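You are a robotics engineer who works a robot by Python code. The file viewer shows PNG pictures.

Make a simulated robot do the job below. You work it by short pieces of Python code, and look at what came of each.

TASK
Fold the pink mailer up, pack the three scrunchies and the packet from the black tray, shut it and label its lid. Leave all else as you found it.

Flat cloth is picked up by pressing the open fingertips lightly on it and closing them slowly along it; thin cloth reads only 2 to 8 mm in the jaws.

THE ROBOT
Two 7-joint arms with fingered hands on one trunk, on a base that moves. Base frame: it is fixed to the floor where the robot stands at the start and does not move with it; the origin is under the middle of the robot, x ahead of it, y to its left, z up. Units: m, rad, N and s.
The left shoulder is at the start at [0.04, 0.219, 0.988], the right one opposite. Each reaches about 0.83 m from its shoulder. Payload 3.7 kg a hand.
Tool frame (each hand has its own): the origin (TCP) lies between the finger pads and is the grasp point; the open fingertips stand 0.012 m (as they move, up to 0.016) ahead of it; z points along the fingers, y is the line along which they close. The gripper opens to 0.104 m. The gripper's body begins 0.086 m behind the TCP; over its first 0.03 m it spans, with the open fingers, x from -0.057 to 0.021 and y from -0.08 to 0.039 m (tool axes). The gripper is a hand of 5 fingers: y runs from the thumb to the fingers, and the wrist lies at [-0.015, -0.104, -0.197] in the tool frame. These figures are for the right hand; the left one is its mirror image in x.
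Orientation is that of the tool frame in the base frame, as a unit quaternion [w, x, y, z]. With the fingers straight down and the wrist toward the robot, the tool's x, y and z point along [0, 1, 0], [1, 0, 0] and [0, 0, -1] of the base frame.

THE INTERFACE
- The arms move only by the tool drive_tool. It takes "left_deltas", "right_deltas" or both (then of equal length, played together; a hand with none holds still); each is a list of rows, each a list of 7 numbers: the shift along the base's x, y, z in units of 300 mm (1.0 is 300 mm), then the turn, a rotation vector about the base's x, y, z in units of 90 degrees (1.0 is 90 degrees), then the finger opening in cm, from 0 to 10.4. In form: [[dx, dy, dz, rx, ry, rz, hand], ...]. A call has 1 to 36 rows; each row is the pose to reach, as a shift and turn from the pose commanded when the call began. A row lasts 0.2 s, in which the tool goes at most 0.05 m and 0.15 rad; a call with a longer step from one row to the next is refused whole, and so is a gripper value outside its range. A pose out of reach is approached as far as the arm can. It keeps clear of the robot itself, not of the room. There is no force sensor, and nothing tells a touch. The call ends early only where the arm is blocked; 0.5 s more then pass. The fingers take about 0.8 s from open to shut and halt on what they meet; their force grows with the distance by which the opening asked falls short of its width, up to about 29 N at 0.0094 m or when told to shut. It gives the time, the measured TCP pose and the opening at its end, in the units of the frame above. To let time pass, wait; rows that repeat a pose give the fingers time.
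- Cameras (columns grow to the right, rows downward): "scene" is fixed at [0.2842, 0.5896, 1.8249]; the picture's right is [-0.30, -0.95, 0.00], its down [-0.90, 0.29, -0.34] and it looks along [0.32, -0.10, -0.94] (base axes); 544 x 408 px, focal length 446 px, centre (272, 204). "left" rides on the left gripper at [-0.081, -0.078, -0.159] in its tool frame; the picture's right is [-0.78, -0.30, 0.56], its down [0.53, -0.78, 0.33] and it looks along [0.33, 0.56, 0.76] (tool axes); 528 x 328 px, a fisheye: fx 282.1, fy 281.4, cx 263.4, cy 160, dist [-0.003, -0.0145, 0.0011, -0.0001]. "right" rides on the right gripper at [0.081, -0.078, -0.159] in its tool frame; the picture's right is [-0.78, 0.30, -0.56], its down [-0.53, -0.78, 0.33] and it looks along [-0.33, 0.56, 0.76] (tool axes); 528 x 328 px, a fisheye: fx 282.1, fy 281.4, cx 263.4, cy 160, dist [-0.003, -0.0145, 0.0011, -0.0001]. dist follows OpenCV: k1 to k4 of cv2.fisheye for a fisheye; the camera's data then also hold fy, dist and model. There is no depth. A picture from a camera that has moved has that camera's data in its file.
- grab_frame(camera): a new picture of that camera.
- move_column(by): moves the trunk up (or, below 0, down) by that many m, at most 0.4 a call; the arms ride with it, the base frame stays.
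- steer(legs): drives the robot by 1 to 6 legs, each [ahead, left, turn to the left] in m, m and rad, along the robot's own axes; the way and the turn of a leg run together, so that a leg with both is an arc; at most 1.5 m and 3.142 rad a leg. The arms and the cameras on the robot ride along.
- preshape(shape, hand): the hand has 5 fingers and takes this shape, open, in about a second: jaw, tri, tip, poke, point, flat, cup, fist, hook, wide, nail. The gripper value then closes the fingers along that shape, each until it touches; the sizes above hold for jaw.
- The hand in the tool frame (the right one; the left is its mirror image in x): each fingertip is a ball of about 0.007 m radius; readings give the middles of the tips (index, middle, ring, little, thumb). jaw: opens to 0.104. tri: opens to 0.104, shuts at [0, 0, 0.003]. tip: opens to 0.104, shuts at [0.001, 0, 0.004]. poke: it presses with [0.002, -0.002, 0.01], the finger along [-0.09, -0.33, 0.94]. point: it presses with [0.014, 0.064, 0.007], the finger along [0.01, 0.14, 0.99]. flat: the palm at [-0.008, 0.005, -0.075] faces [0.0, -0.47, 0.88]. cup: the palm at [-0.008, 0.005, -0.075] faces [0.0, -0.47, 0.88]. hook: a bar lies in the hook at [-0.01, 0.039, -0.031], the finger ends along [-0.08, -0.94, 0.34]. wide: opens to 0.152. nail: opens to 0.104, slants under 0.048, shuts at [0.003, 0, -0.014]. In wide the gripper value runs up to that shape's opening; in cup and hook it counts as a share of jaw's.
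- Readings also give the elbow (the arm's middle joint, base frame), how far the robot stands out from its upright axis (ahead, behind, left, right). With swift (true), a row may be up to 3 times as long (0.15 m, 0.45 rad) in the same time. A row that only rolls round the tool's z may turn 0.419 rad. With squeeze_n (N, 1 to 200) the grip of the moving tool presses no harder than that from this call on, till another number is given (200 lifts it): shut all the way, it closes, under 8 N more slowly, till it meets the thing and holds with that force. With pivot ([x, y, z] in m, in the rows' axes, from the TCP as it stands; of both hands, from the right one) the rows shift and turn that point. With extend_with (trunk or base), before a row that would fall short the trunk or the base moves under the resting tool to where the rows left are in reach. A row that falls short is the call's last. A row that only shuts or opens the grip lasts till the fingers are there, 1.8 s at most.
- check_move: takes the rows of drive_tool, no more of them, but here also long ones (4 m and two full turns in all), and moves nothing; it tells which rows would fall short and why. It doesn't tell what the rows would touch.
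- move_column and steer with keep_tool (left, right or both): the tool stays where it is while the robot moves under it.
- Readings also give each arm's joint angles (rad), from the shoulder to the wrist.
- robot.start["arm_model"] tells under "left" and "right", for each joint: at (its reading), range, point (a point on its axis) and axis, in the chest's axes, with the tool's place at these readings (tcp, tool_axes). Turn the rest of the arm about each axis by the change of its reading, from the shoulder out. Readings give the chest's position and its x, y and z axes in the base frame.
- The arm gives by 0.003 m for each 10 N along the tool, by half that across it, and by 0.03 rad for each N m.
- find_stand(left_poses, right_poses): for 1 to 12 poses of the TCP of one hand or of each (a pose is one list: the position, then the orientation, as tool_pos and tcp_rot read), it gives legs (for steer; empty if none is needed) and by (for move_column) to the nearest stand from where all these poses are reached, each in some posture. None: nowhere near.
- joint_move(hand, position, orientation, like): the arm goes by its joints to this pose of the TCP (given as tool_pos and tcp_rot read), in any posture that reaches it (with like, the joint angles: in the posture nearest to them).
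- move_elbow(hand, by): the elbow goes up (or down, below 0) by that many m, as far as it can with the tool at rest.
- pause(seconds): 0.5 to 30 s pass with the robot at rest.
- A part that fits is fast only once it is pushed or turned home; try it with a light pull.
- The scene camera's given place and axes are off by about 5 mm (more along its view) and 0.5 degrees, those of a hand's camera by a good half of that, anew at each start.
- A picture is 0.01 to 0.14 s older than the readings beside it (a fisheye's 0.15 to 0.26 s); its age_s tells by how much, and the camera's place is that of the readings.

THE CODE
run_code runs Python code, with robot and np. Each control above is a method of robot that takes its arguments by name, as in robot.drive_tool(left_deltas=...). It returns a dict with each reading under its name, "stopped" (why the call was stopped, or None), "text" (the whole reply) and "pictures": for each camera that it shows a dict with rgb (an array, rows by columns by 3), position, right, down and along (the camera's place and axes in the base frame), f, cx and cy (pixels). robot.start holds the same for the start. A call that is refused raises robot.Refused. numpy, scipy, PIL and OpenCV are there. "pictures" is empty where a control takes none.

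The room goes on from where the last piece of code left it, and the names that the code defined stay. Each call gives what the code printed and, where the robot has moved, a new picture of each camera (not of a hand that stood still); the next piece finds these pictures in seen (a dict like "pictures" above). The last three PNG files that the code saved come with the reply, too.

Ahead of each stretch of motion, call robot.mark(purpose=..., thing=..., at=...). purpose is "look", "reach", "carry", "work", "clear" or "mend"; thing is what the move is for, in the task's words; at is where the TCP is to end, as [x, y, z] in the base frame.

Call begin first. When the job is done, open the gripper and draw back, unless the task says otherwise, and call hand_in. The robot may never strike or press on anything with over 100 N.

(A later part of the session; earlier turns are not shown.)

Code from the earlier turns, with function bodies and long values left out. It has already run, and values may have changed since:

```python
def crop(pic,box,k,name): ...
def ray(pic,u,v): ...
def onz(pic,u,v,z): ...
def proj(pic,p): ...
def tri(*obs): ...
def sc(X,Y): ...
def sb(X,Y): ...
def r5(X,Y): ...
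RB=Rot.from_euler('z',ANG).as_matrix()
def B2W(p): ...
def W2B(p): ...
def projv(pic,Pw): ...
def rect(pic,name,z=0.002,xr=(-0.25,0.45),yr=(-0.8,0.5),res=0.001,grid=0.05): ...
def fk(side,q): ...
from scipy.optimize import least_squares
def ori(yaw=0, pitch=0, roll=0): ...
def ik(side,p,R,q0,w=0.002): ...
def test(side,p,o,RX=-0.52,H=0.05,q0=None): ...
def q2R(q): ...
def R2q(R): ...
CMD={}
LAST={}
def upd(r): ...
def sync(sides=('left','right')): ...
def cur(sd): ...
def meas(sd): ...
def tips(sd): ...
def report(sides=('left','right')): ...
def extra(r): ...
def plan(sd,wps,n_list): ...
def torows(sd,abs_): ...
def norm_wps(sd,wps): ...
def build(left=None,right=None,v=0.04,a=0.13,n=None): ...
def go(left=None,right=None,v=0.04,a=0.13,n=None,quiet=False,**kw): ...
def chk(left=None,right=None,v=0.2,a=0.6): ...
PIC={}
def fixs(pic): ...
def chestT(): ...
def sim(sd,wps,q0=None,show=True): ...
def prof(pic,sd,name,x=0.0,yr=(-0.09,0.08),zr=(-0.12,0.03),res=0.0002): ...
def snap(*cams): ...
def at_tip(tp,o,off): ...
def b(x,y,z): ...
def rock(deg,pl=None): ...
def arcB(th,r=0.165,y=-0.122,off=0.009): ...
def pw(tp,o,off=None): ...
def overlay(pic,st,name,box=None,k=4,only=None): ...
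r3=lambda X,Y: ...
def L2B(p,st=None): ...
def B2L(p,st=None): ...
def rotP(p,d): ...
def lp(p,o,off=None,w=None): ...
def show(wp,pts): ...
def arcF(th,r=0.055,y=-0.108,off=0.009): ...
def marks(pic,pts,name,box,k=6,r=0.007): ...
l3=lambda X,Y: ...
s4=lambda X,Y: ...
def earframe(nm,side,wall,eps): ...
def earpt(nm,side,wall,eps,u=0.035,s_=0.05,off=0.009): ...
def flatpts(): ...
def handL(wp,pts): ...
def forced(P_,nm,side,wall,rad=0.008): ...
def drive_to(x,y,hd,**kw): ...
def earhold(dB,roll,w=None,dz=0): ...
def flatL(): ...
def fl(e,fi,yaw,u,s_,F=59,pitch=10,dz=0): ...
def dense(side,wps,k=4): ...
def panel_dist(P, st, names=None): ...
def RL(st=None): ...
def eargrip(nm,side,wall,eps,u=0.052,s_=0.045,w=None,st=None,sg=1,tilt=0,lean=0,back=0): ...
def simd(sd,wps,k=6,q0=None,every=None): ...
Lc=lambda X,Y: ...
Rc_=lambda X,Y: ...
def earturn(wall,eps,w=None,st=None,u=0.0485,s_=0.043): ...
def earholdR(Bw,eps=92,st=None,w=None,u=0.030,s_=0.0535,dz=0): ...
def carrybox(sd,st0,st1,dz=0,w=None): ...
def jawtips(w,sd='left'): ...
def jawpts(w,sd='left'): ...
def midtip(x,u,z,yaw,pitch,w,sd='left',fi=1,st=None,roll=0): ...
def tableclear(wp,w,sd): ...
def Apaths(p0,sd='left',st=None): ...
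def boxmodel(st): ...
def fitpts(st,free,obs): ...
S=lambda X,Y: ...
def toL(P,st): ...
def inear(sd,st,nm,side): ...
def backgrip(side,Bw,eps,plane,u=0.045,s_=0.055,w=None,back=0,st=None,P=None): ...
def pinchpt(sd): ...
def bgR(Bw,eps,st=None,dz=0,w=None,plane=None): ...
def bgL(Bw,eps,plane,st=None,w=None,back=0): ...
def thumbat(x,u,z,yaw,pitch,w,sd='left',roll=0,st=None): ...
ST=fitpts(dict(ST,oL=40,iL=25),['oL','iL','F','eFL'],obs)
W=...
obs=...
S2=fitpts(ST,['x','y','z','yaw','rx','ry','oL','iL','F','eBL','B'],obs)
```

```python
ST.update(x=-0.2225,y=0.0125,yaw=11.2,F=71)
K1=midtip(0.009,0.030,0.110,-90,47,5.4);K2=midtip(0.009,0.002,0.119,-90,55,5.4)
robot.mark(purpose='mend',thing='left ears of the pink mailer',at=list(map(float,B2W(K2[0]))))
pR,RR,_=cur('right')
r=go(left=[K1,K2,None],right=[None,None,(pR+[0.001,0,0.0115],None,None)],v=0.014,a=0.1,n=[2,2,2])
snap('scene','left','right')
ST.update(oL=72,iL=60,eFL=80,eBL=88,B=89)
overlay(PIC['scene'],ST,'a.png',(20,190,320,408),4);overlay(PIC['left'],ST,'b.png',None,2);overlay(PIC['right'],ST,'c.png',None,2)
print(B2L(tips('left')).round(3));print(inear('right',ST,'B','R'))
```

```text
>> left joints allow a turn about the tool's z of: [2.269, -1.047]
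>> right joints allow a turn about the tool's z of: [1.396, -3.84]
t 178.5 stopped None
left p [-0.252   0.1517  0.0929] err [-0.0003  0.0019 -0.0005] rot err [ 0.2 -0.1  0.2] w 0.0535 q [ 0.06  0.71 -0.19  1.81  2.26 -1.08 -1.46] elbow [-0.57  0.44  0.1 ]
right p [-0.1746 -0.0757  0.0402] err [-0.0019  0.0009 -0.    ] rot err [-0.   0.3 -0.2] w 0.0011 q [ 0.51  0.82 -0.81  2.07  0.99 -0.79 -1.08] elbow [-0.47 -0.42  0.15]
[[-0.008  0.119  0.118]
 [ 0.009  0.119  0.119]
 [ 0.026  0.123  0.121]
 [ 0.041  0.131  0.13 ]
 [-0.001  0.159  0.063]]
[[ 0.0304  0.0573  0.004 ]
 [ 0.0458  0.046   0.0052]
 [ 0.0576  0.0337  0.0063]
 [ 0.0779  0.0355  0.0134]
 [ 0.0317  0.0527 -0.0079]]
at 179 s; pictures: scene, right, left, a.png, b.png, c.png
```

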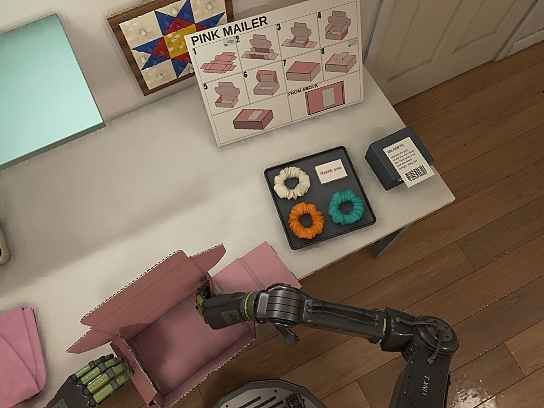

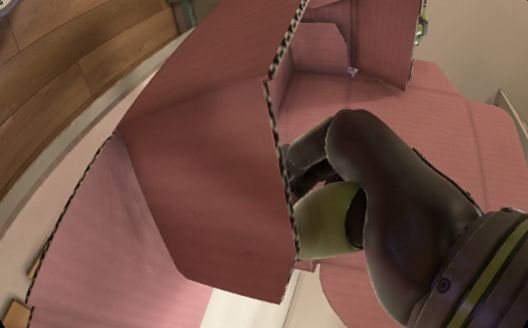

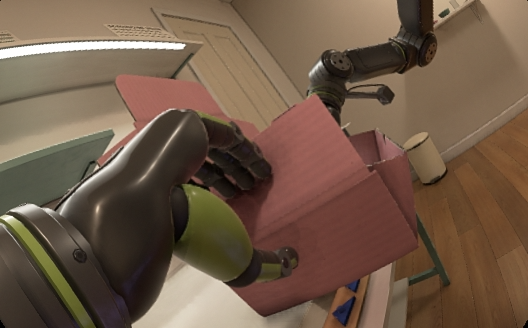

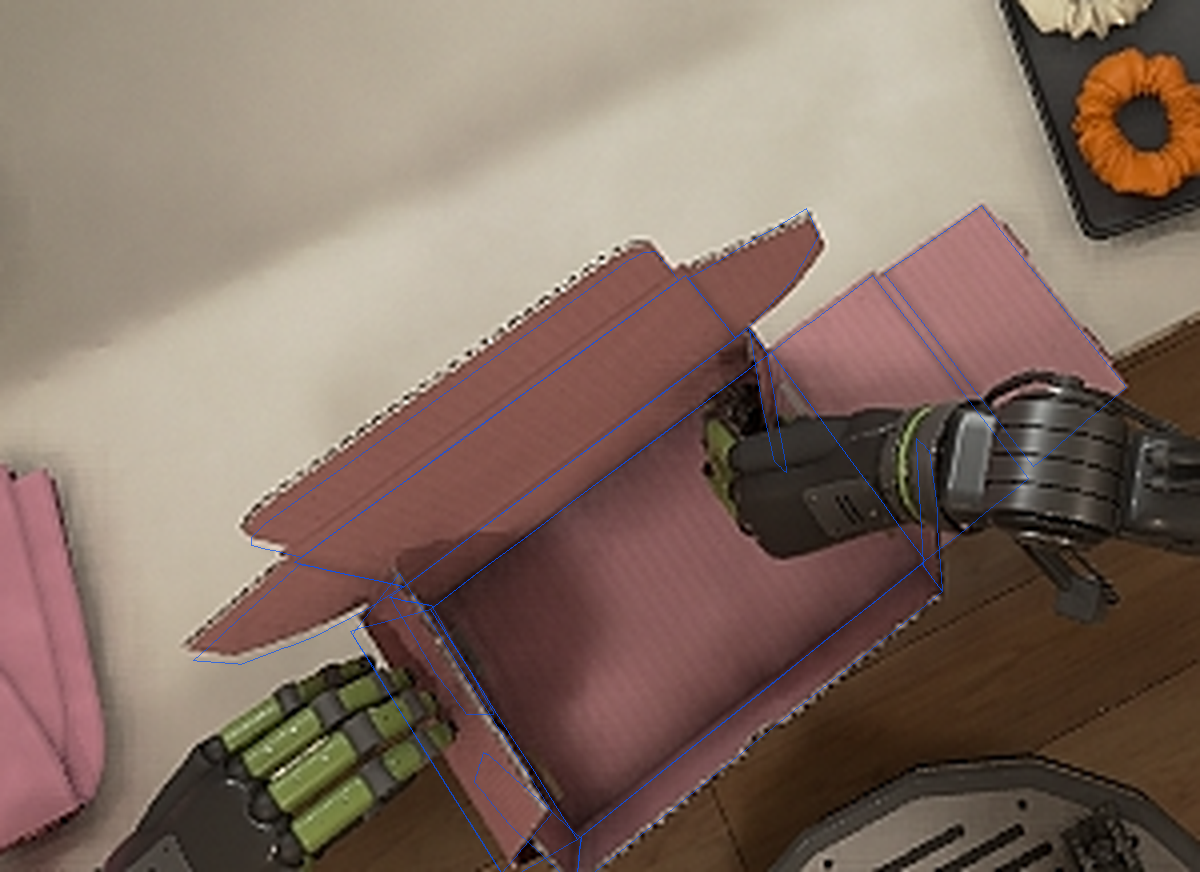

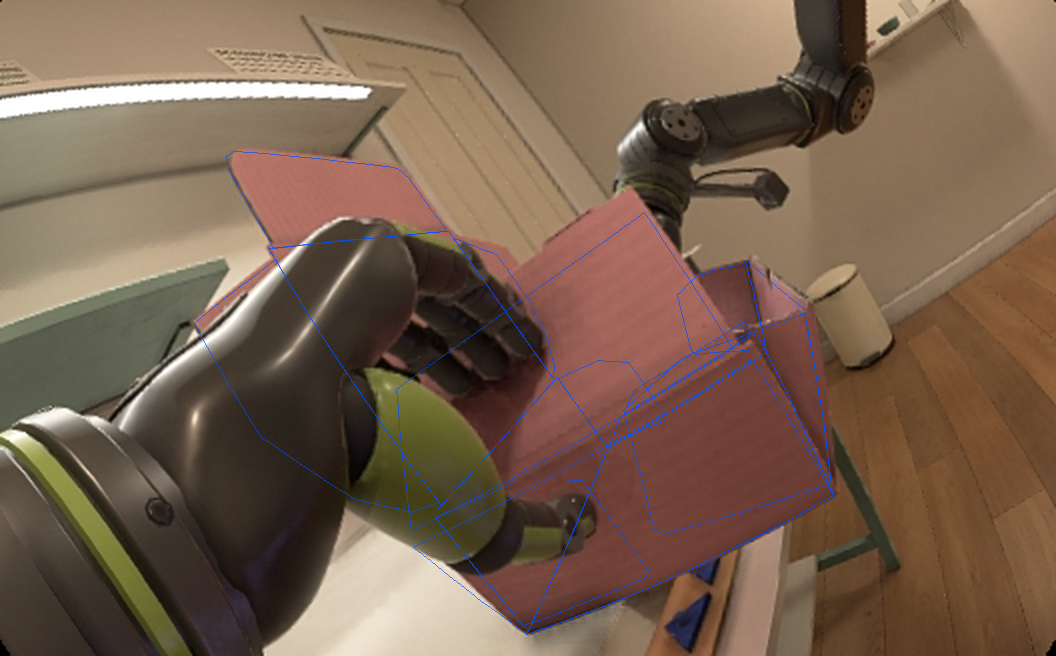

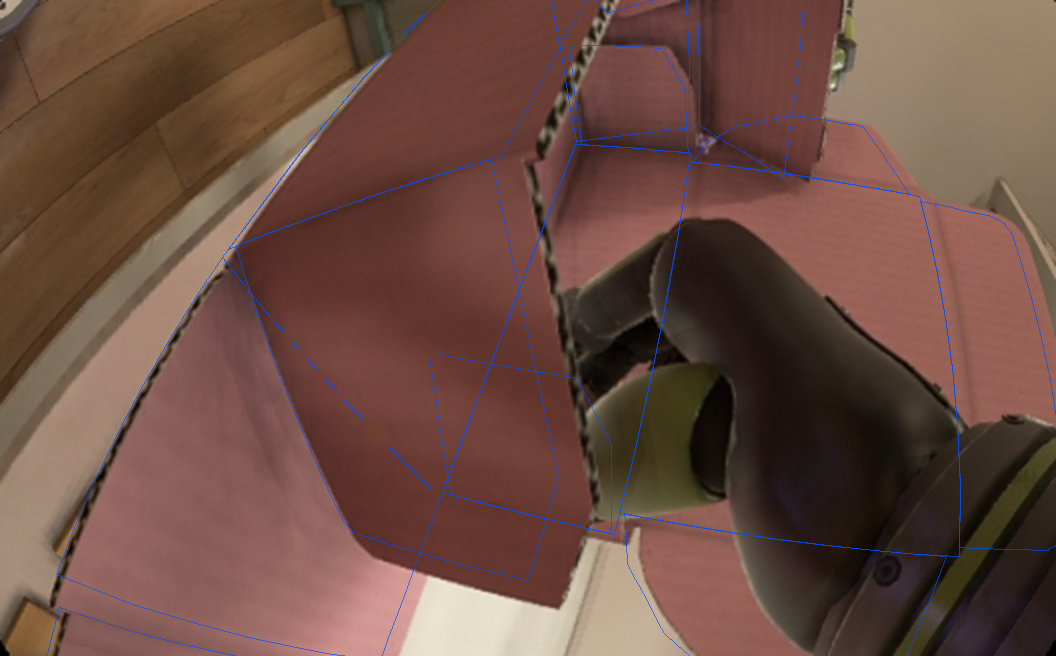

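```python
obs=[(*S(395,568),'iL',2),(*S(548,808),'iL',3),(*S(360,612),'oL',2),(*S(943,590),'F',3),(*Lc(630,187),'iL',3),(*Lc(752,340),'oL',3),(*Lc(812,308),'F',2),(*Lc(835,493),'base',3),(*Lc(527,632),'base',2),(*Lc(752,258),'F',3),(*Rc_(668,45),'eBL',3),(*Rc_(810,180),'iL',2),
(*S(186,648),'dL',4),(*S(812,212),'dR',4),(*S(982,205),'iR',2),(*S(1127,385),'iR',3)]
ST=fitpts(ST,['x','y','yaw','oL','iL','F','B'],obs)
print(B2L(tips('left')).round(4))
def roll2d(th,ph,a,off=0.008,t2=None):
    t2=ph/2 if t2 is None else t2;d=lambda A:np.array([-np.cos(np.radians(A)),np.sin(np.radians(A))])
    sp=np.array([0,.001])+.0755*d(th)+.0065*d(th+t2);return sp+a*d(th+ph)+off*d(th+ph-90)
print(roll2d(ST['oL'],ST['iL'],0.045))
crop(PIC['left'],(280,70,450,270),5,'b.png')
```

```text
{'x': -0.2237, 'y': 0.0122, 'yaw': 11.1269, 'oL': 82.8788, 'iL': 36.6255, 'F': 69.3277, 'B': 87.6671} res [ 0.   1.   0.4  1.7  3.2  0.9  0.8  1.8 -0.2 -0.4 -2.6  0.3 -0.2 -1.   0.4  0.3  0.9  0.8 -1.2  0.3 -2.2  1.8 -3.   0.3  1.   1.6 -2.1 -2.   0.2
  0.7  0.2  1.1]
[[-0.0067  0.1192  0.1181]
 [ 0.0105  0.1194  0.1189]
 [ 0.027   0.1229  0.1215]
 [ 0.0422  0.1312  0.1302]
 [-0.0004  0.1594  0.0631]]
[0.0071 0.1254]
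at 179 s; pictures: b.png
```

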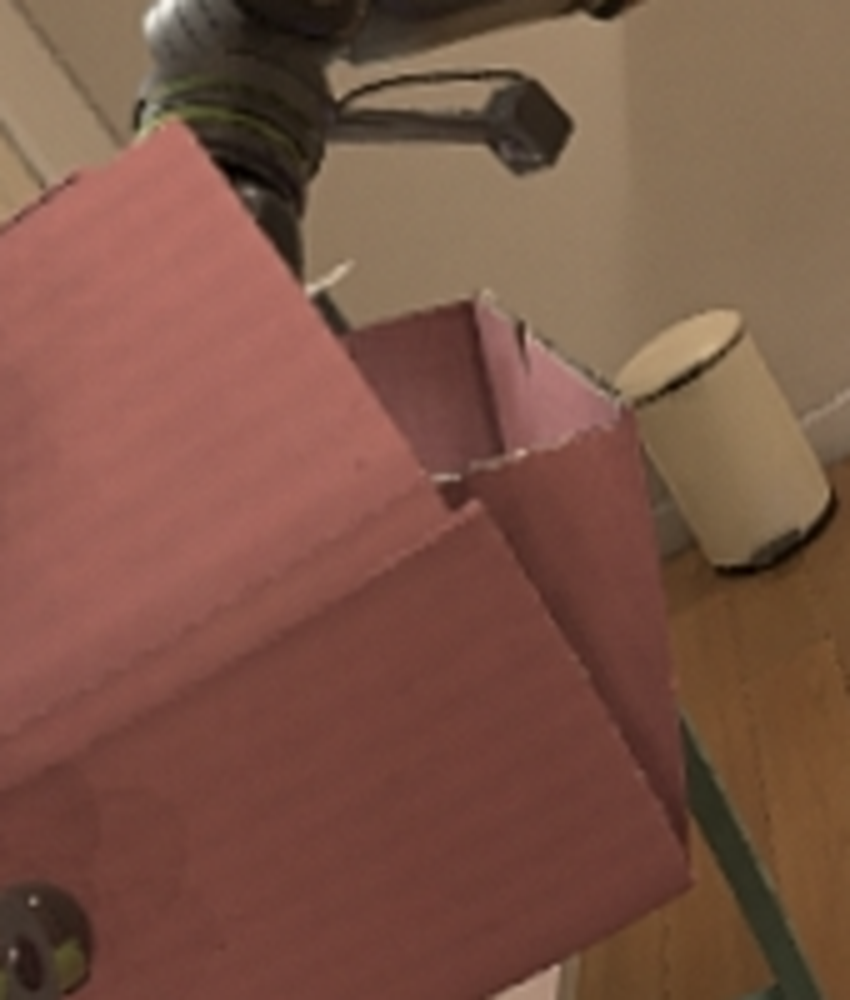

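```python
def vgrip(th,ph,a,zt,x=-0.002,sd='left',roll=0,st=None,dthumb=0,w=None):
    f=roll2d(th,ph,a);t=np.array([-(zt/np.tan(np.radians(th)))-0.008/np.sin(np.radians(th))-dthumb,zt])
    d=f-t;D=np.linalg.norm(d);pit=np.degrees(np.arctan2(d[1],d[0]))
    print((th,ph,a),'finger',f.round(4),'thumb',t.round(4),'w',round(D*100-1.5,2),'pitch',round(pit,1))
    return thumbat(x,t[0],t[1],-90,pit-1,round(D*100-1.5,2) if w is None else w,sd=sd,roll=roll,st=st)
f=roll2d(83,37,0.056);print(f)
V=[midtip(0.009,f[0],f[1],-90,58,7.2),vgrip(86,54,0.054,0.052),vgrip(86,70,0.051,0.052)]
robot.mark(purpose='work',thing='left inner wall of the pink mailer',at=list(map(float,B2W(V[-1][0]))))
r=go(left=V,v=0.012,a=0.11,n=[2,1,2])
snap('scene','left','right')
ST.update(oL=86,iL=70,eFL=86,eBL=88)
overlay(PIC['scene'],ST,'a.png',(20,190,320,408),4);overlay(PIC['left'],ST,'b.png',(250,50,450,330),4);overlay(PIC['right'],ST,'c.png',(200,0,528,200),3)
print(B2L(tips('left')).round(3))
```

```text
[0.0132 0.1348]
(86, 54, 0.054) finger [0.0335 0.1231] thumb [-0.0117  0.052 ] w 6.93 pitch 57.6
(86, 70, 0.051) finger [0.0414 0.1099] thumb [-0.0117  0.052 ] w 6.36 pitch 47.5
>> left joints allow a turn about the tool's z of: [2.618, -0.524]
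t 180.4 stopped None
left p [-0.2463  0.1164  0.0854] err [-0.0003  0.001   0.0028] rot err [-0.3 -0.2 -0.2] w 0.052 q [ 0.17  0.73 -0.33  1.87  2.07 -0.97 -1.29] elbow [-0.54  0.44  0.11]
[[-0.008  0.081  0.107]
 [ 0.009  0.078  0.11 ]
 [ 0.025  0.085  0.107]
 [ 0.041  0.093  0.116]
 [-0.003  0.125  0.062]]
at 180 s; pictures: scene, left, a.png, b.png, c.png
```

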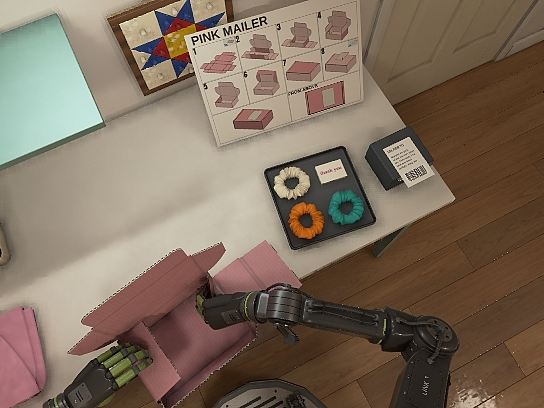

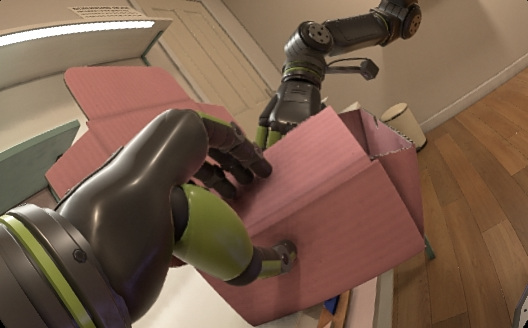

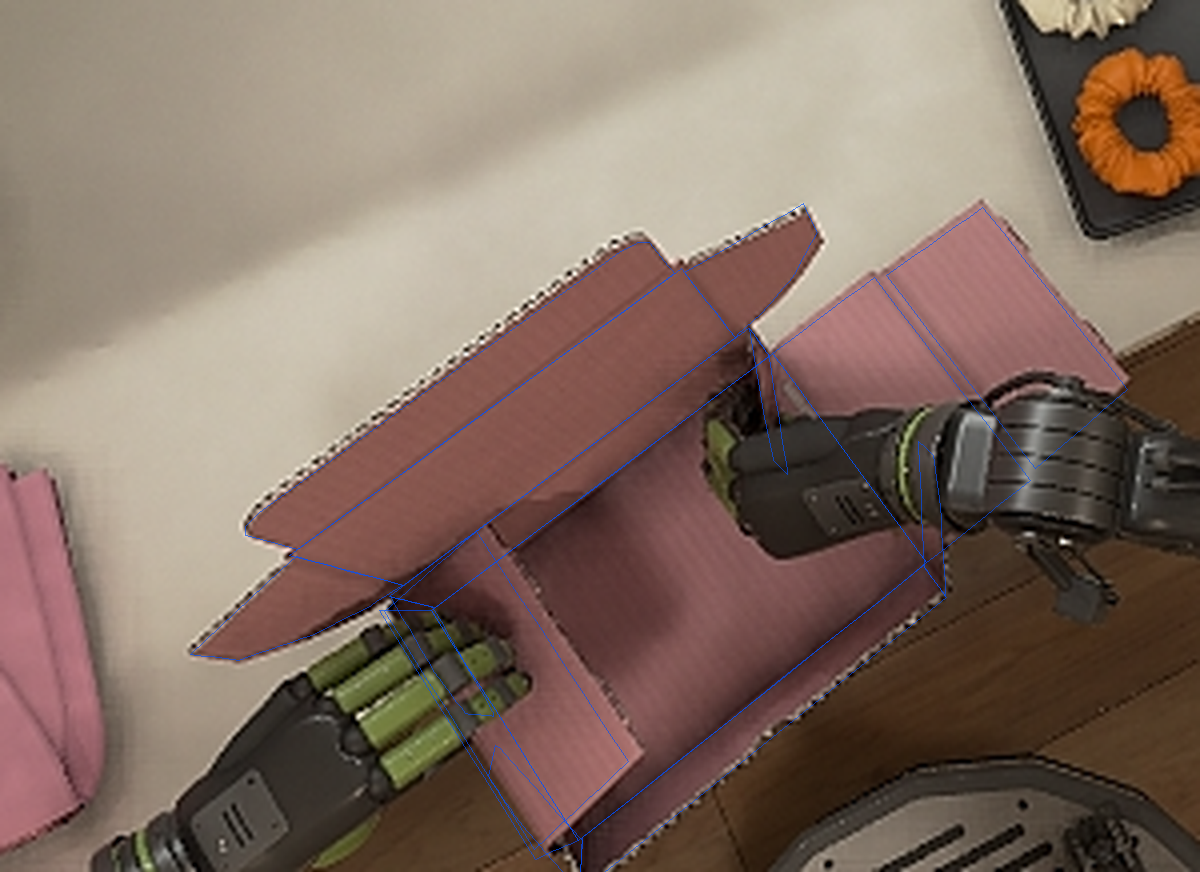

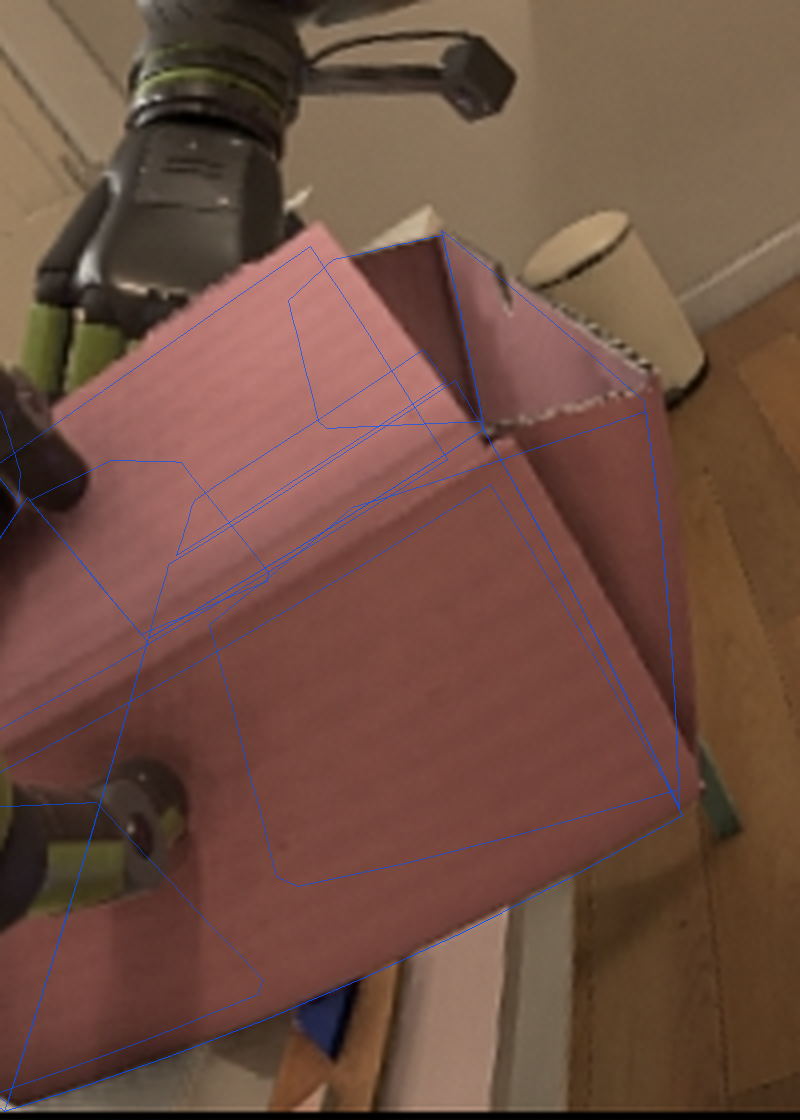

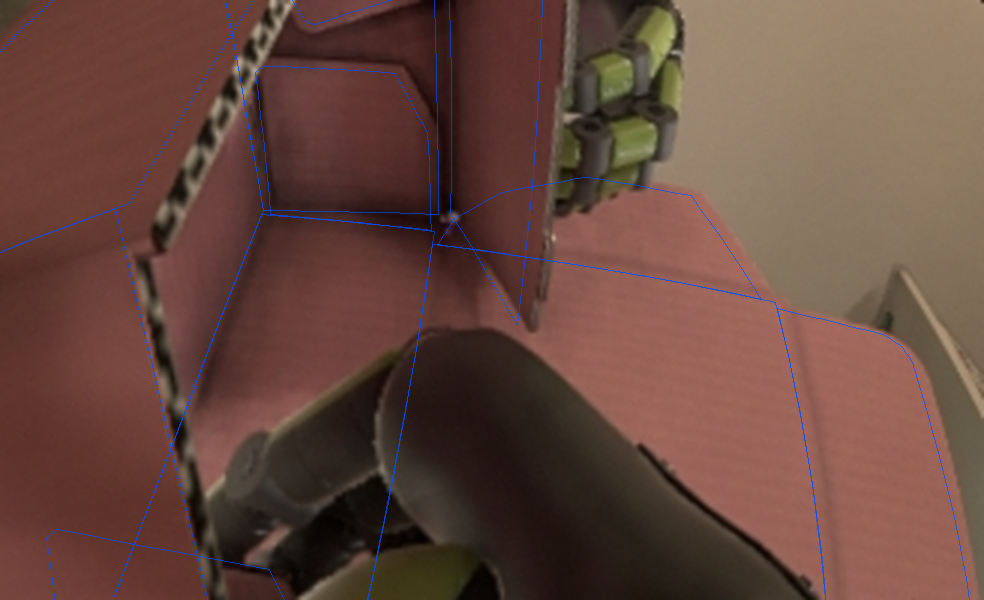

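```python
Lb=lambda X,Y:(PIC['left'],250+X/4-0.5,50+Y/4-0.5)
Rb=lambda X,Y:(PIC['right'],200+X/3-0.5,Y/3-0.5)
obs=[(*S(490,522),'iL',2),(*S(645,753),'iL',3),(*S(943,592),'F',3),(*Lb(320,222),'iL',3),(*Lb(512,437),'oL',3),(*Lb(660,378),'F',2),(*Lb(700,785),'base',3),(*Lb(12,1105),'base',2),(*Lb(442,233),'F',3),(*Rb(535,328),'iL',2),
(*S(188,653),'dL',4),(*S(808,207),'dR',4),(*S(982,202),'iR',2),(*S(1130,382),'iR',3)]
S2=fitpts(ST,['x','y','z','yaw','rx','ry','oL','iL','F','B'],obs)
print(toL(tips('left'),S2).round(4),LAST['left_width'],LAST['left_fingertips'])
overlay(PIC['left'],S2,'b.png',(330,90,450,270),6,only=['iL','oL','F','eFL']);crop(PIC['left'],(330,90,450,270),6,'a.png');report()
```

```text
{'x': -0.2258, 'y': 0.0107, 'z': 0.0008, 'yaw': 12.197, 'rx': 0.4416, 'ry': -0.7955, 'oL': 91.2733, 'iL': 62.4938, 'F': 70.2643, 'B': 86.3969} res [ 0.   2.   0.7  1.2  2.1  0.2  0.2 -1.4 -1.   0.4 -0.4 -0.3  0.   1.6  0.2 -1.1 -0.  -0.1 -1.2  0.5  1.4  1.8 -1.5 -2.1 -0.5  0.7 -0.6  0.5]
[[-0.0028  0.083   0.1053]
 [ 0.0142  0.0801  0.1086]
 [ 0.0308  0.086   0.1049]
 [ 0.0463  0.094   0.1137]
 [ 0.0028  0.1263  0.0598]] 0.052 [[-0.0059, 0.0331, 0.0041], [0.0111, 0.0373, 0.0036], [0.0276, 0.0305, 0.0013], [0.0428, 0.0314, -0.0109], [-0.0008, -0.0298, 0.003]]
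t 180.4 stopped None
left p [-0.2463  0.1164  0.0854] err [-0.0003  0.001   0.0028] rot err [-0.3 -0.2 -0.2] w 0.052 q [ 0.17  0.73 -0.33  1.87  2.07 -0.97 -1.29] elbow [-0.54  0.44  0.11]
right p [-0.1748 -0.0758  0.0406] err [-0.0022  0.0008  0.0004] rot err [-0.   0.3 -0.2] w 0.001 q [ 0.51  0.82 -0.81  2.07  0.99 -0.79 -1.07] elbow [-0.47 -0.42  0.15]
at 180 s; pictures: b.png, a.png
```

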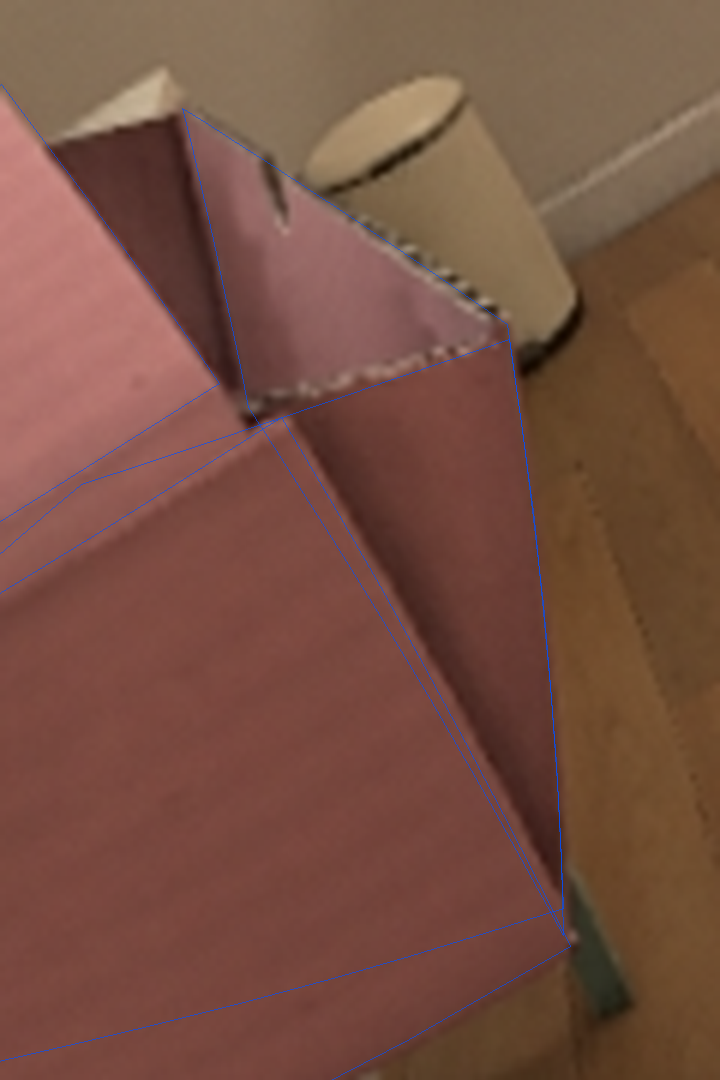

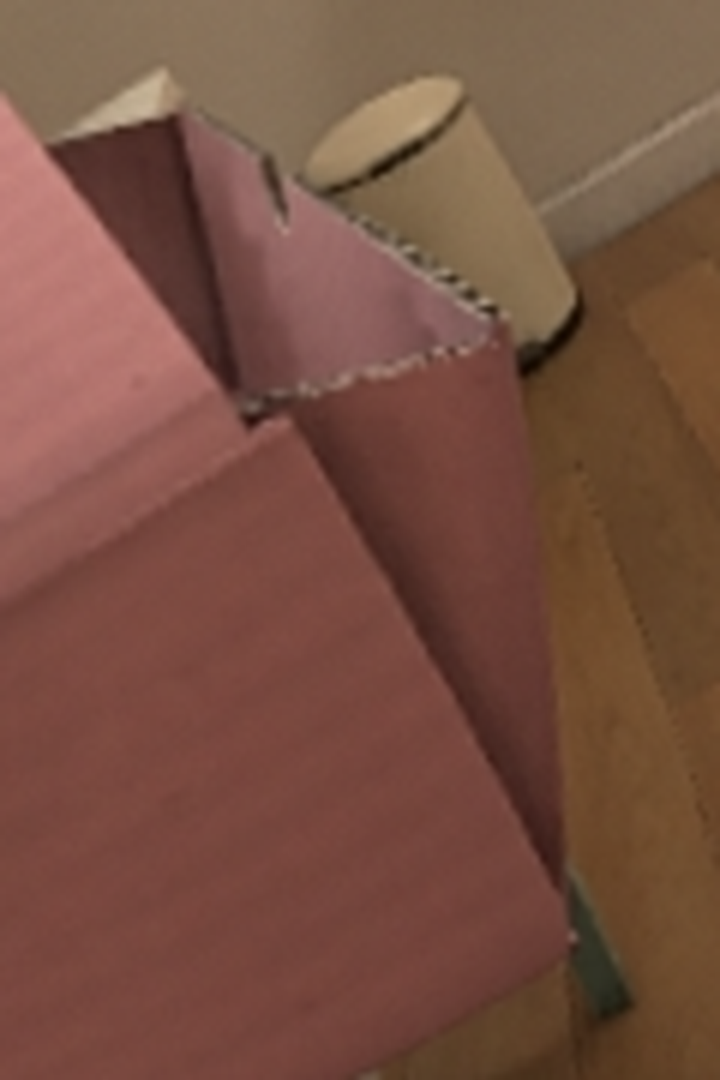

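```python
ST.update(x=-0.225,y=0.011,yaw=11.8,oL=90,iL=62,F=70,B=87,eFL=92,eBL=90)
def twopt(I,T,roll,fi=0,sd='left',st=None,w=None):
    I=np.array(I);T=np.array(T)
    def f(x):
        t=jawtips(x[2],sd);return ori(x[0],x[1],roll)@(t[fi]-t[4])-(I-T)
    d=I-T;r=least_squares(f,[np.degrees(np.arctan2(d[1],d[0])),30,6],x_scale=[10,10,1],xtol=1e-12,ftol=1e-14,gtol=1e-14)
    ww=round(float(r.x[2]),2) if w is None else w;R=ori(r.x[0],r.x[1],roll);t=jawtips(ww,sd)
    print('yaw,pitch,w',r.x.round(1))
    return (L2B(I-R@t[fi],st),RL(st)@R,ww)
def Ipt(th,ph,a,x): f=roll2d(th,ph,a);return [x,.1195-f[0],f[1]]
def Tpt(F,y,z,gap=0): return [-0.0765-(z-.001)/np.tan(np.radians(F))-0.008/np.sin(np.radians(F))-gap,y,z]
G=[twopt(Ipt(86,48,0.047,-0.012),[-0.010,0.158,0.058],0),
   twopt(Ipt(86,46,0.047,-0.040),[-0.075,0.152,0.063],3),
   twopt(Ipt(86,48,0.047,-0.046),[-0.108,0.133,0.070],6),
   twopt(Ipt(87,54,0.048,-0.046),Tpt(70,0.107,0.062,0.007),8),
   twopt(Ipt(87,58,0.047,-0.046),Tpt(78,0.107,0.060),10),
   twopt(Ipt(87,75,0.046,-0.046),Tpt(84,0.107,0.059),14),
   twopt(Ipt(88,92,0.045,-0.046),Tpt(87,0.107,0.058),18),
   twopt(Ipt(88,112,0.044,-0.046),Tpt(87,0.107,0.057),24)]
sts=[(86,48,70),(86,46,70),(86,48,70),(87,54,70),(87,58,78),(87,75,84),(88,92,87),(88,112,87)]
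for g,(a_,b_,c_) in zip(G,sts):
    P,Rd=jawpts(g[2]);print(panel_dist(handL(g,P),dict(ST,oL=a_,iL=b_,F=c_),['F','eFL','oL','iL']),handL(g,jawtips(g[2]))[:4].round(3).tolist())
simd('left',G)
chk(left=G,v=0.05,a=0.2)
```

```text
yaw,pitch,w [-86.3  46.4   7.4]
yaw,pitch,w [-49.4  43.7   7.3]
yaw,pitch,w [-21.9  37.1   7.4]
yaw,pitch,w [-3.7 40.7  7.5]
yaw,pitch,w [-4.8 48.3  6.3]
yaw,pitch,w [-13.5  44.3   5.4]
yaw,pitch,w [-21.9  35.    4.7]
yaw,pitch,w [-24.9  22.    4.1]
{'F': (0.092, 28), 'eFL': (0.045, 28), 'oL': (0.034, 28), 'iL': (0.008, 0)} [[-0.012, 0.096, 0.122], [0.005, 0.096, 0.121], [0.021, 0.1, 0.125], [0.035, 0.114, 0.135]]
{'F': (0.042, 28), 'eFL': (0.036, 28), 'oL': (0.028, 28), 'iL': (0.008, 0)} [[-0.04, 0.097, 0.123], [-0.027, 0.108, 0.123], [-0.016, 0.12, 0.128], [-0.013, 0.139, 0.14]]
{'F': (0.017, 28), 'eFL': (0.017, 28), 'oL': (0.033, 28), 'iL': (0.008, 0)} [[-0.046, 0.096, 0.122], [-0.039, 0.111, 0.123], [-0.035, 0.127, 0.129], [-0.041, 0.144, 0.143]]
{'F': (0.015, 28), 'eFL': (0.018, 28), 'oL': (0.041, 28), 'iL': (0.008, 0)} [[-0.046, 0.089, 0.119], [-0.045, 0.105, 0.121], [-0.045, 0.121, 0.127], [-0.057, 0.135, 0.14]]
{'F': (0.008, 28), 'eFL': (0.013, 28), 'oL': (0.026, 28), 'iL': (0.008, 0)} [[-0.046, 0.087, 0.116], [-0.044, 0.103, 0.118], [-0.045, 0.119, 0.125], [-0.057, 0.133, 0.137]]
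{'F': (0.008, 28), 'eFL': (0.013, 28), 'oL': (0.021, 28), 'iL': (0.008, 0)} [[-0.046, 0.078, 0.104], [-0.042, 0.095, 0.107], [-0.04, 0.11, 0.115], [-0.049, 0.124, 0.129]]
{'F': (0.008, 28), 'eFL': (0.013, 28), 'oL': (0.018, 28), 'iL': (0.008, 0)} [[-0.046, 0.073, 0.089], [-0.04, 0.088, 0.094], [-0.036, 0.102, 0.103], [-0.04, 0.115, 0.119]]
{'F': (0.008, 28), 'eFL': (0.013, 28), 'oL': (0.018, 28), 'iL': (0.008, 0)} [[-0.046, 0.073, 0.073], [-0.039, 0.087, 0.079], [-0.034, 0.099, 0.09], [-0.036, 0.109, 0.108]]
left [-0.259  0.135  0.092] [ 0.04  0.8  -0.24  1.98  2.09 -0.89 -1.28] e 0.0 elb [-0.57  0.46  0.12] wr [-0.3   0.35  0.15]
left [-0.306  0.124  0.096] [-0.54  0.49 -0.07  2.46  0.99 -0.45 -0.62] e 0.0142 elb [-0.72  0.38  0.09] wr [-0.46  0.27  0.15]
left [-0.325  0.11   0.099] [-0.92 -0.35 -0.4   2.46  0.02 -0.23 -0.68] e 0.0418 elb [-0.82  0.12  0.15] wr [-0.53  0.12  0.14]
left [-0.325  0.093  0.093] [-0.92 -0.35 -0.68  2.44 -1.43 -0.44  0.57] e 0.0 elb [-0.82  0.11  0.16] wr [-0.53  0.07  0.18]
left [-0.317  0.093  0.091] [-0.85 -0.23 -0.63  2.38 -1.7  -0.42  0.92] e 0.0 elb [-0.82  0.15  0.13] wr [-0.53  0.07  0.15]
left [-0.313  0.09   0.084] [-0.74 -0.1  -0.63  2.44 -1.18 -0.49  0.43] e 0.0 elb [-0.8   0.19  0.1 ] wr [-0.52  0.09  0.15]
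left [-0.31   0.087  0.077] [-0.63 -0.08 -0.65  2.46 -0.88 -0.71  0.08] e 0.01 elb [-0.77  0.2   0.08] wr [-0.51  0.1   0.17]
left [-0.309  0.087  0.069] [-0.59 -0.31 -0.67  2.46 -0.83 -0.95 -0.31] e 0.0055 elb [-0.75  0.12  0.09] wr [-0.48  0.08  0.2 ]
left hand would fall short: row 5, 6, 7, 8, 9, 10, 11, 12, 13, 14, 15 (row 5: joint 4 at its end (1 is at the shoulder); short by 0.003 m and 0.035 rad; another posture of the arm reaches the last pose; with extend_with the robot looks for a place from which the rows are in reach)
left fingertips at the last pose, as now bent (base frame): [[0.335, 0.807, 0.833], [0.339, 0.822, 0.842], [0.333, 0.838, 0.849], [0.331, 0.847, 0.866], [0.277, 0.825, 0.815]]
at 180 s; pictures: scene
```

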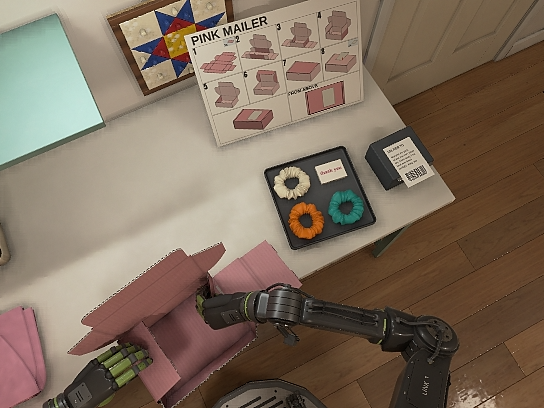

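```python
def simbase(dX,dY,dZ,L=None,Rr=None,k=6):
    c0=list(LAST['chest position']);out={}
    q={sd:np.array(LAST[sd+'_joint angles']) for sd in ('left','right')}
    try:
        for t in np.linspace(0.2,1,5):
            LAST['chest position']=list(np.array(c0)+RB@np.array([dX,dY,dZ])*t)
            for sd in q:
                c=cur(sd);q[sd]=sim(sd,[(c[0],c[1],None)],q0=q[sd],show=(t==1))
        if L: simd('left',L,k,q0=q['left'])
        if Rr: simd('right',Rr,k,q0=q['right'])
    finally: LAST['chest position']=c0
for d in ((-0.16,0,0),(-0.16,-0.04,-0.06)):
    print(d);simbase(*d,L=G)
```

```text
(-0.16, 0, 0)
left [-0.246  0.115  0.083] [ 0.68  0.46 -0.46  1.15  2.05 -1.21 -1.43] e 0.0 elb [-0.56  0.37  0.13] wr [-0.27  0.33  0.14]
right [-0.173 -0.077  0.04 ] [ 0.83  0.52 -0.83  1.38  1.33 -0.84 -1.56] e 0.0 elb [-0.53 -0.35  0.16] wr [-0.28 -0.2   0.19]
left [-0.259  0.135  0.092] [ 0.59  0.54 -0.42  1.32  2.05 -1.12 -1.35] e 0.0 elb [-0.59  0.39  0.13] wr [-0.3   0.35  0.15]
left [-0.306  0.124  0.096] [ 0.07  0.46 -0.23  2.09  0.86 -0.62 -0.37] e 0.0 elb [-0.72  0.37  0.06] wr [-0.47  0.26  0.17]
left [-0.325  0.11   0.099] [-0.09 -0.16 -0.26  2.28 -0.17 -0.93 -0.16] e 0.0 elb [-0.77  0.18  0.03] wr [-0.52  0.15  0.19]
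left [-0.325  0.093  0.093] [-0.18 -0.35 -0.44  2.14 -0.92 -0.78  0.28] e 0.0 elb [-0.79  0.12  0.05] wr [-0.53  0.07  0.18]
left [-0.317  0.093  0.091] [-0.21 -0.3  -0.41  2.09 -1.02 -0.59  0.4 ] e 0.0 elb [-0.8   0.14  0.05] wr [-0.53  0.07  0.15]
left [-0.313  0.09   0.084] [-0.12 -0.13 -0.45  2.13 -0.71 -0.73  0.22] e 0.0 elb [-0.78  0.19  0.03] wr [-0.52  0.09  0.15]
left [-0.31   0.087  0.077] [ 0.01 -0.04 -0.47  2.15 -0.46 -0.97  0.04] e 0.0 elb [-0.74  0.21  0.03] wr [-0.51  0.11  0.18]
left [-0.309  0.087  0.069] [ 0.13 -0.12 -0.49  2.09 -0.49 -1.26 -0.1 ] e 0.0 elb [-0.7   0.19  0.04] wr [-0.49  0.08  0.21]
(-0.16, -0.04, -0.06)
left [-0.246  0.115  0.083] [ 0.74  0.56 -0.43  1.22  2.09 -1.27 -1.31] e 0.0 elb [-0.56  0.36  0.1 ] wr [-0.27  0.33  0.14]
right [-0.173 -0.077  0.04 ] [ 0.94  0.46 -0.84  1.45  1.22 -0.94 -1.36] e 0.0 elb [-0.51 -0.37  0.12] wr [-0.28 -0.2   0.19]
left [-0.259  0.135  0.092] [ 0.65  0.64 -0.38  1.37  2.09 -1.18 -1.24] e 0.0 elb [-0.59  0.38  0.09] wr [-0.3   0.35  0.15]
left [-0.306  0.124  0.096] [ 0.16  0.67 -0.19  2.17  0.95 -0.66 -0.18] e 0.0 elb [-0.7   0.39  0.04] wr [-0.47  0.26  0.17]
left [-0.325  0.11   0.099] [ 0.14  0.17 -0.29  2.42 -0.06 -1.22  0.14] e 0.0 elb [-0.7   0.24 -0.02] wr [-0.52  0.15  0.19]
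left [-0.325  0.093  0.093] [ 0.06 -0.08 -0.5   2.32 -0.72 -1.19  0.29] e 0.0 elb [-0.72  0.16 -0.03] wr [-0.53  0.07  0.18]
left [-0.317  0.093  0.091] [ 0.01  0.   -0.51  2.28 -0.79 -0.99  0.4 ] e 0.0 elb [-0.74  0.19 -0.03] wr [-0.53  0.07  0.15]
left [-0.313  0.09   0.084] [ 0.08  0.12 -0.5   2.31 -0.53 -1.05  0.27] e 0.0 elb [-0.72  0.22 -0.03] wr [-0.52  0.09  0.15]
left [-0.31   0.087  0.077] [ 0.2   0.17 -0.48  2.31 -0.28 -1.24  0.12] e 0.0 elb [-0.68  0.24 -0.02] wr [-0.51  0.11  0.18]
left [-0.309  0.087  0.069] [ 0.35  0.1  -0.52  2.23 -0.27 -1.54 -0.  ] e 0.0 elb [-0.63  0.22 -0.01] wr [-0.49  0.08  0.21]
at 180 s; pictures: none, as the robot has not moved
```

```python
robot.mark(purpose='mend',thing='front wall of the pink mailer',at=list(map(float,B2W(G[3][0]))))
r=go(left=[G[0]],v=0.012,a=0.1,quiet=True)
cmd0={k:list(v) for k,v in CMD.items()}
drive_to(-0.805,0.02,0,keep_tool='both')
for sd in CMD: print(sd,W2B(CMD[sd][0])-W2B(cmd0[sd][0]),CMD[sd][2],cmd0[sd][2])
report()
snap('scene','left','right');ST.update(oL=86,iL=48)
overlay(PIC['scene'],ST,'a.png',(20,190,320,408),4);overlay(PIC['left'],ST,'b.png',None,2);overlay(PIC['right'],ST,'c.png',None,2)
chk(left=G[1:],v=0.05,a=0.2)
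```

```text
>> left joints allow a turn about the tool's z of: [2.793, -0.524]
None [-0.7998  0.0188] 0.010028942580089373
left [0.0077 0.0003 0.0012] 7.4 7.4
right [ 0.006  -0.0002  0.0009] 0.0 0.0
t 185.9 stopped None
left p [-0.2516  0.1358  0.0935] err [0. 0. 0.] rot err [0. 0. 0.] w 0.0731 q [ 0.61  0.54 -0.43  1.29  2.05 -1.12 -1.36] elbow [-0.58  0.4   0.13]
right p [-0.1667 -0.0768  0.0411] err [0. 0. 0.] rot err [0. 0. 0.] w 0.002 q [ 0.86  0.5  -0.85  1.34  1.35 -0.84 -1.58] elbow [-0.53 -0.34  0.17]
every row is in reach
left fingertips at the last pose, as now bent (base frame): [[0.344, 0.803, 0.838], [0.344, 0.817, 0.845], [0.344, 0.833, 0.854], [0.34, 0.84, 0.872], [0.262, 0.827, 0.81]]
at 186 s; pictures: scene, right, left, a.png, b.png, c.png
```

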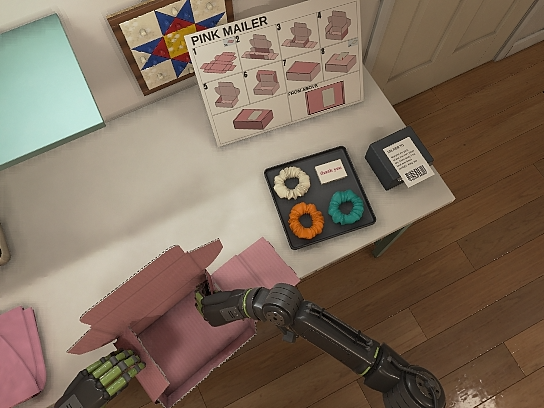

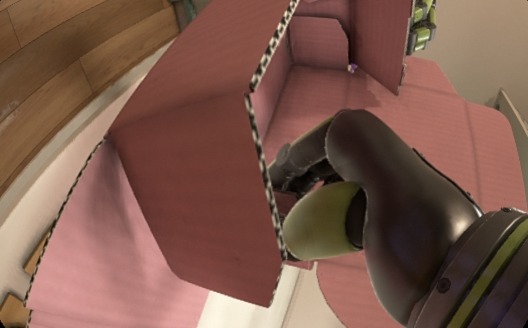

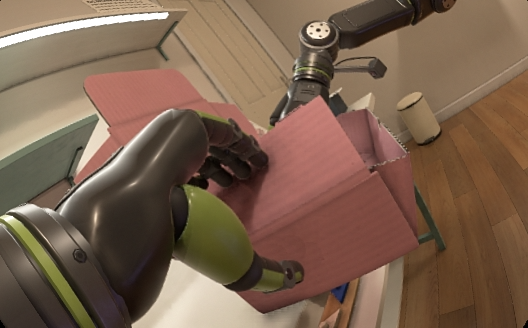

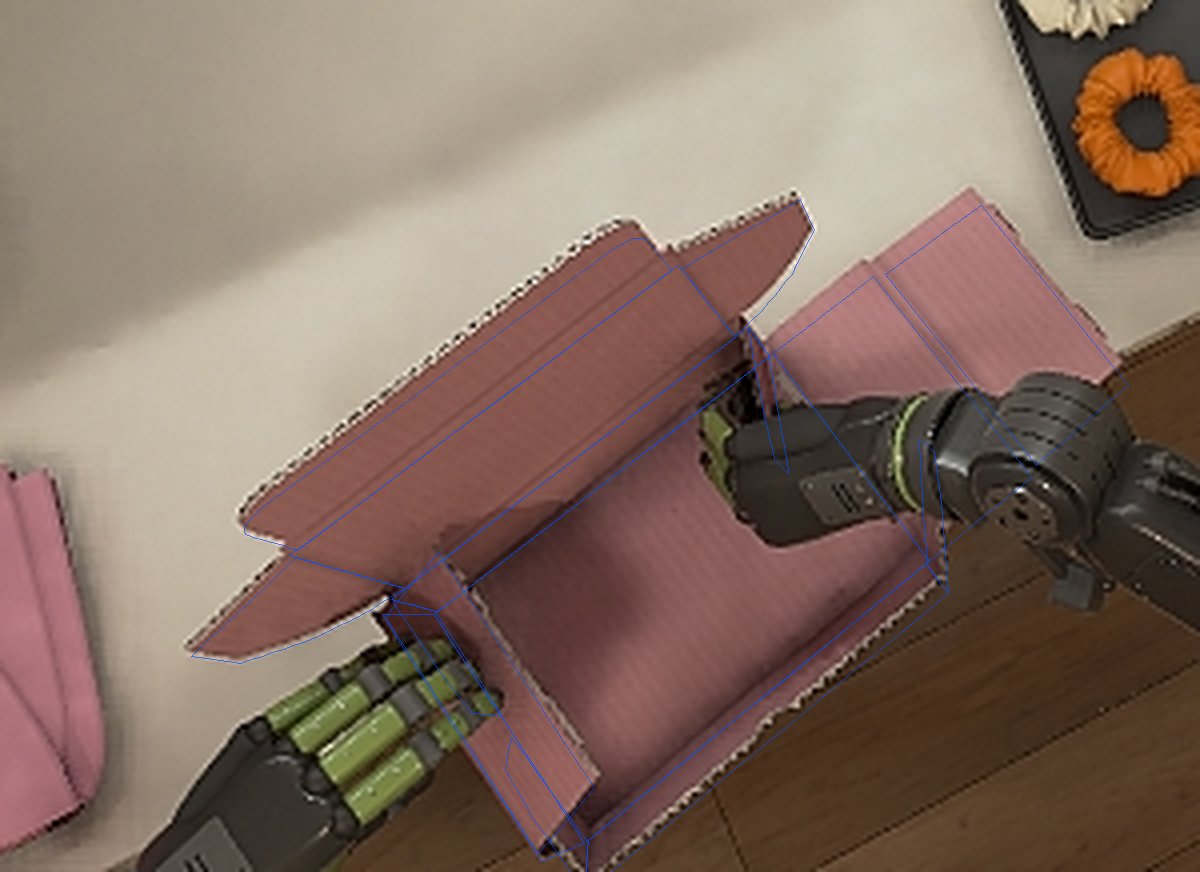

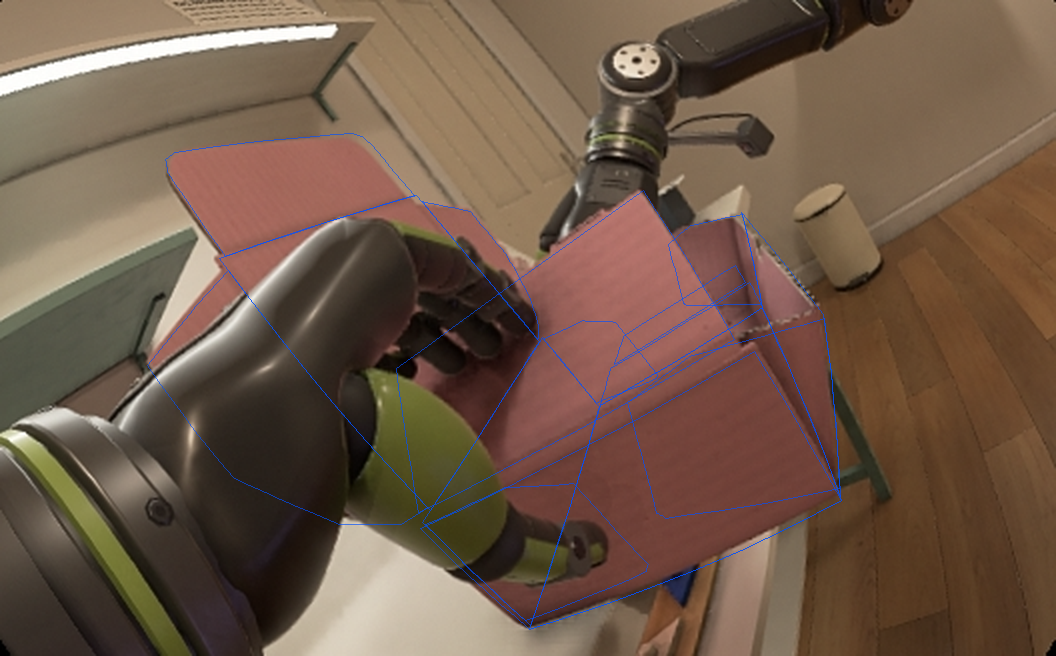

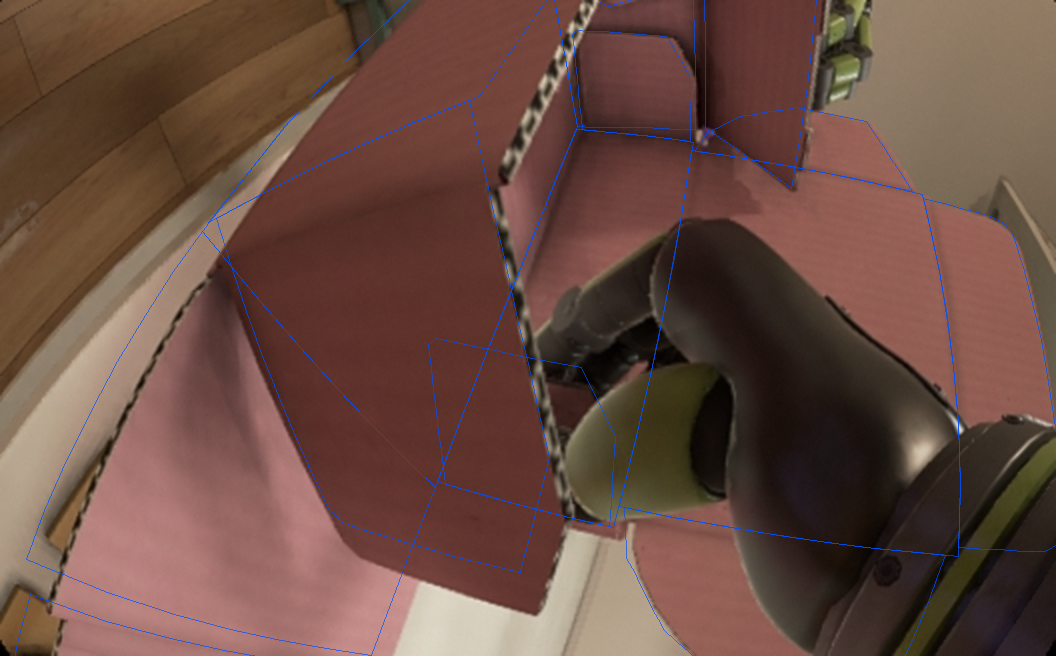

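```python
obs=[(*S(597,775),'iL',3),(*S(945,578),'F',3),(*S(972,187),'iR',2),(*S(864,260),'oR',2),(*S(187,648),'dL',4),(*S(797,193),'dR',4),(*S(742,314),'B',3),(*S(374,612),'oL',2),
(*Lc(640,191),'iL',3),(*Lc(752,340),'oL',3),(*Lc(817,307),'F',2),(*Lc(838,490),'base',3),(*Lc(528,625),'base',2),(*Lc(735,216),'F',3),(*Lc(420,522),'oL',2),(*Rc_(794,190),'iL',2),(*Rc_(500,182),'F',3),(*Rc_(580,130),'base',2)]
ST=fitpts(ST,['x','y','yaw','oL','iL','F','B'],obs)
print(B2L(tips('left')).round(4));print(inear('right',ST,'B','R'));PRb=pinchpt('right')
Rr=RL().T@cur('right')[1];planeR=np.degrees(np.arctan2(Rr[1,1],Rr[0,1]));print(planeR)
pr=B2L(tips('right'));pp=(pr[0]+pr[4])/2;print(pp,'eBR',90+np.degrees(np.arctan2(pp[1]+0.117,0.0765+pp[2]*0.05-pp[0])))
overlay(PIC['left'],ST,'b.png',None,2)
```

```text
{'x': -0.2216, 'y': 0.0091, 'yaw': 13.2543, 'oL': 87.303, 'iL': 45.437, 'F': 72.2956, 'B': 86.3255} res [ 1.1  1.1  0.2 -1.   0.1  1.4  0.6  1.5  1.1  1.7 -1.9 -2.  -0.1  0.8  3.   0.1 -0.1 -1.1  0.   1.8 -2.6  2.5  0.5  1.9  0.9  1.7 -2.3  0.6  1.4
  1.7 -0.4  0.8 -5.  -0.  -1.5 -1.3]
[[-0.0052  0.0964  0.1224]
 [ 0.0107  0.0973  0.1236]
 [ 0.029   0.0995  0.1253]
 [ 0.0425  0.1111  0.1348]
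 [-0.001   0.159   0.0586]]
[[ 0.0302  0.0551  0.0041]
 [ 0.0453  0.0434  0.0053]
 [ 0.0573  0.0336  0.0063]
 [ 0.0777  0.0348  0.0129]
 [ 0.0314  0.05   -0.0067]]
85.29517612925635
[ 0.0308 -0.0951  0.0348] eBR 114.73462911102224
at 186 s; pictures: b.png
```

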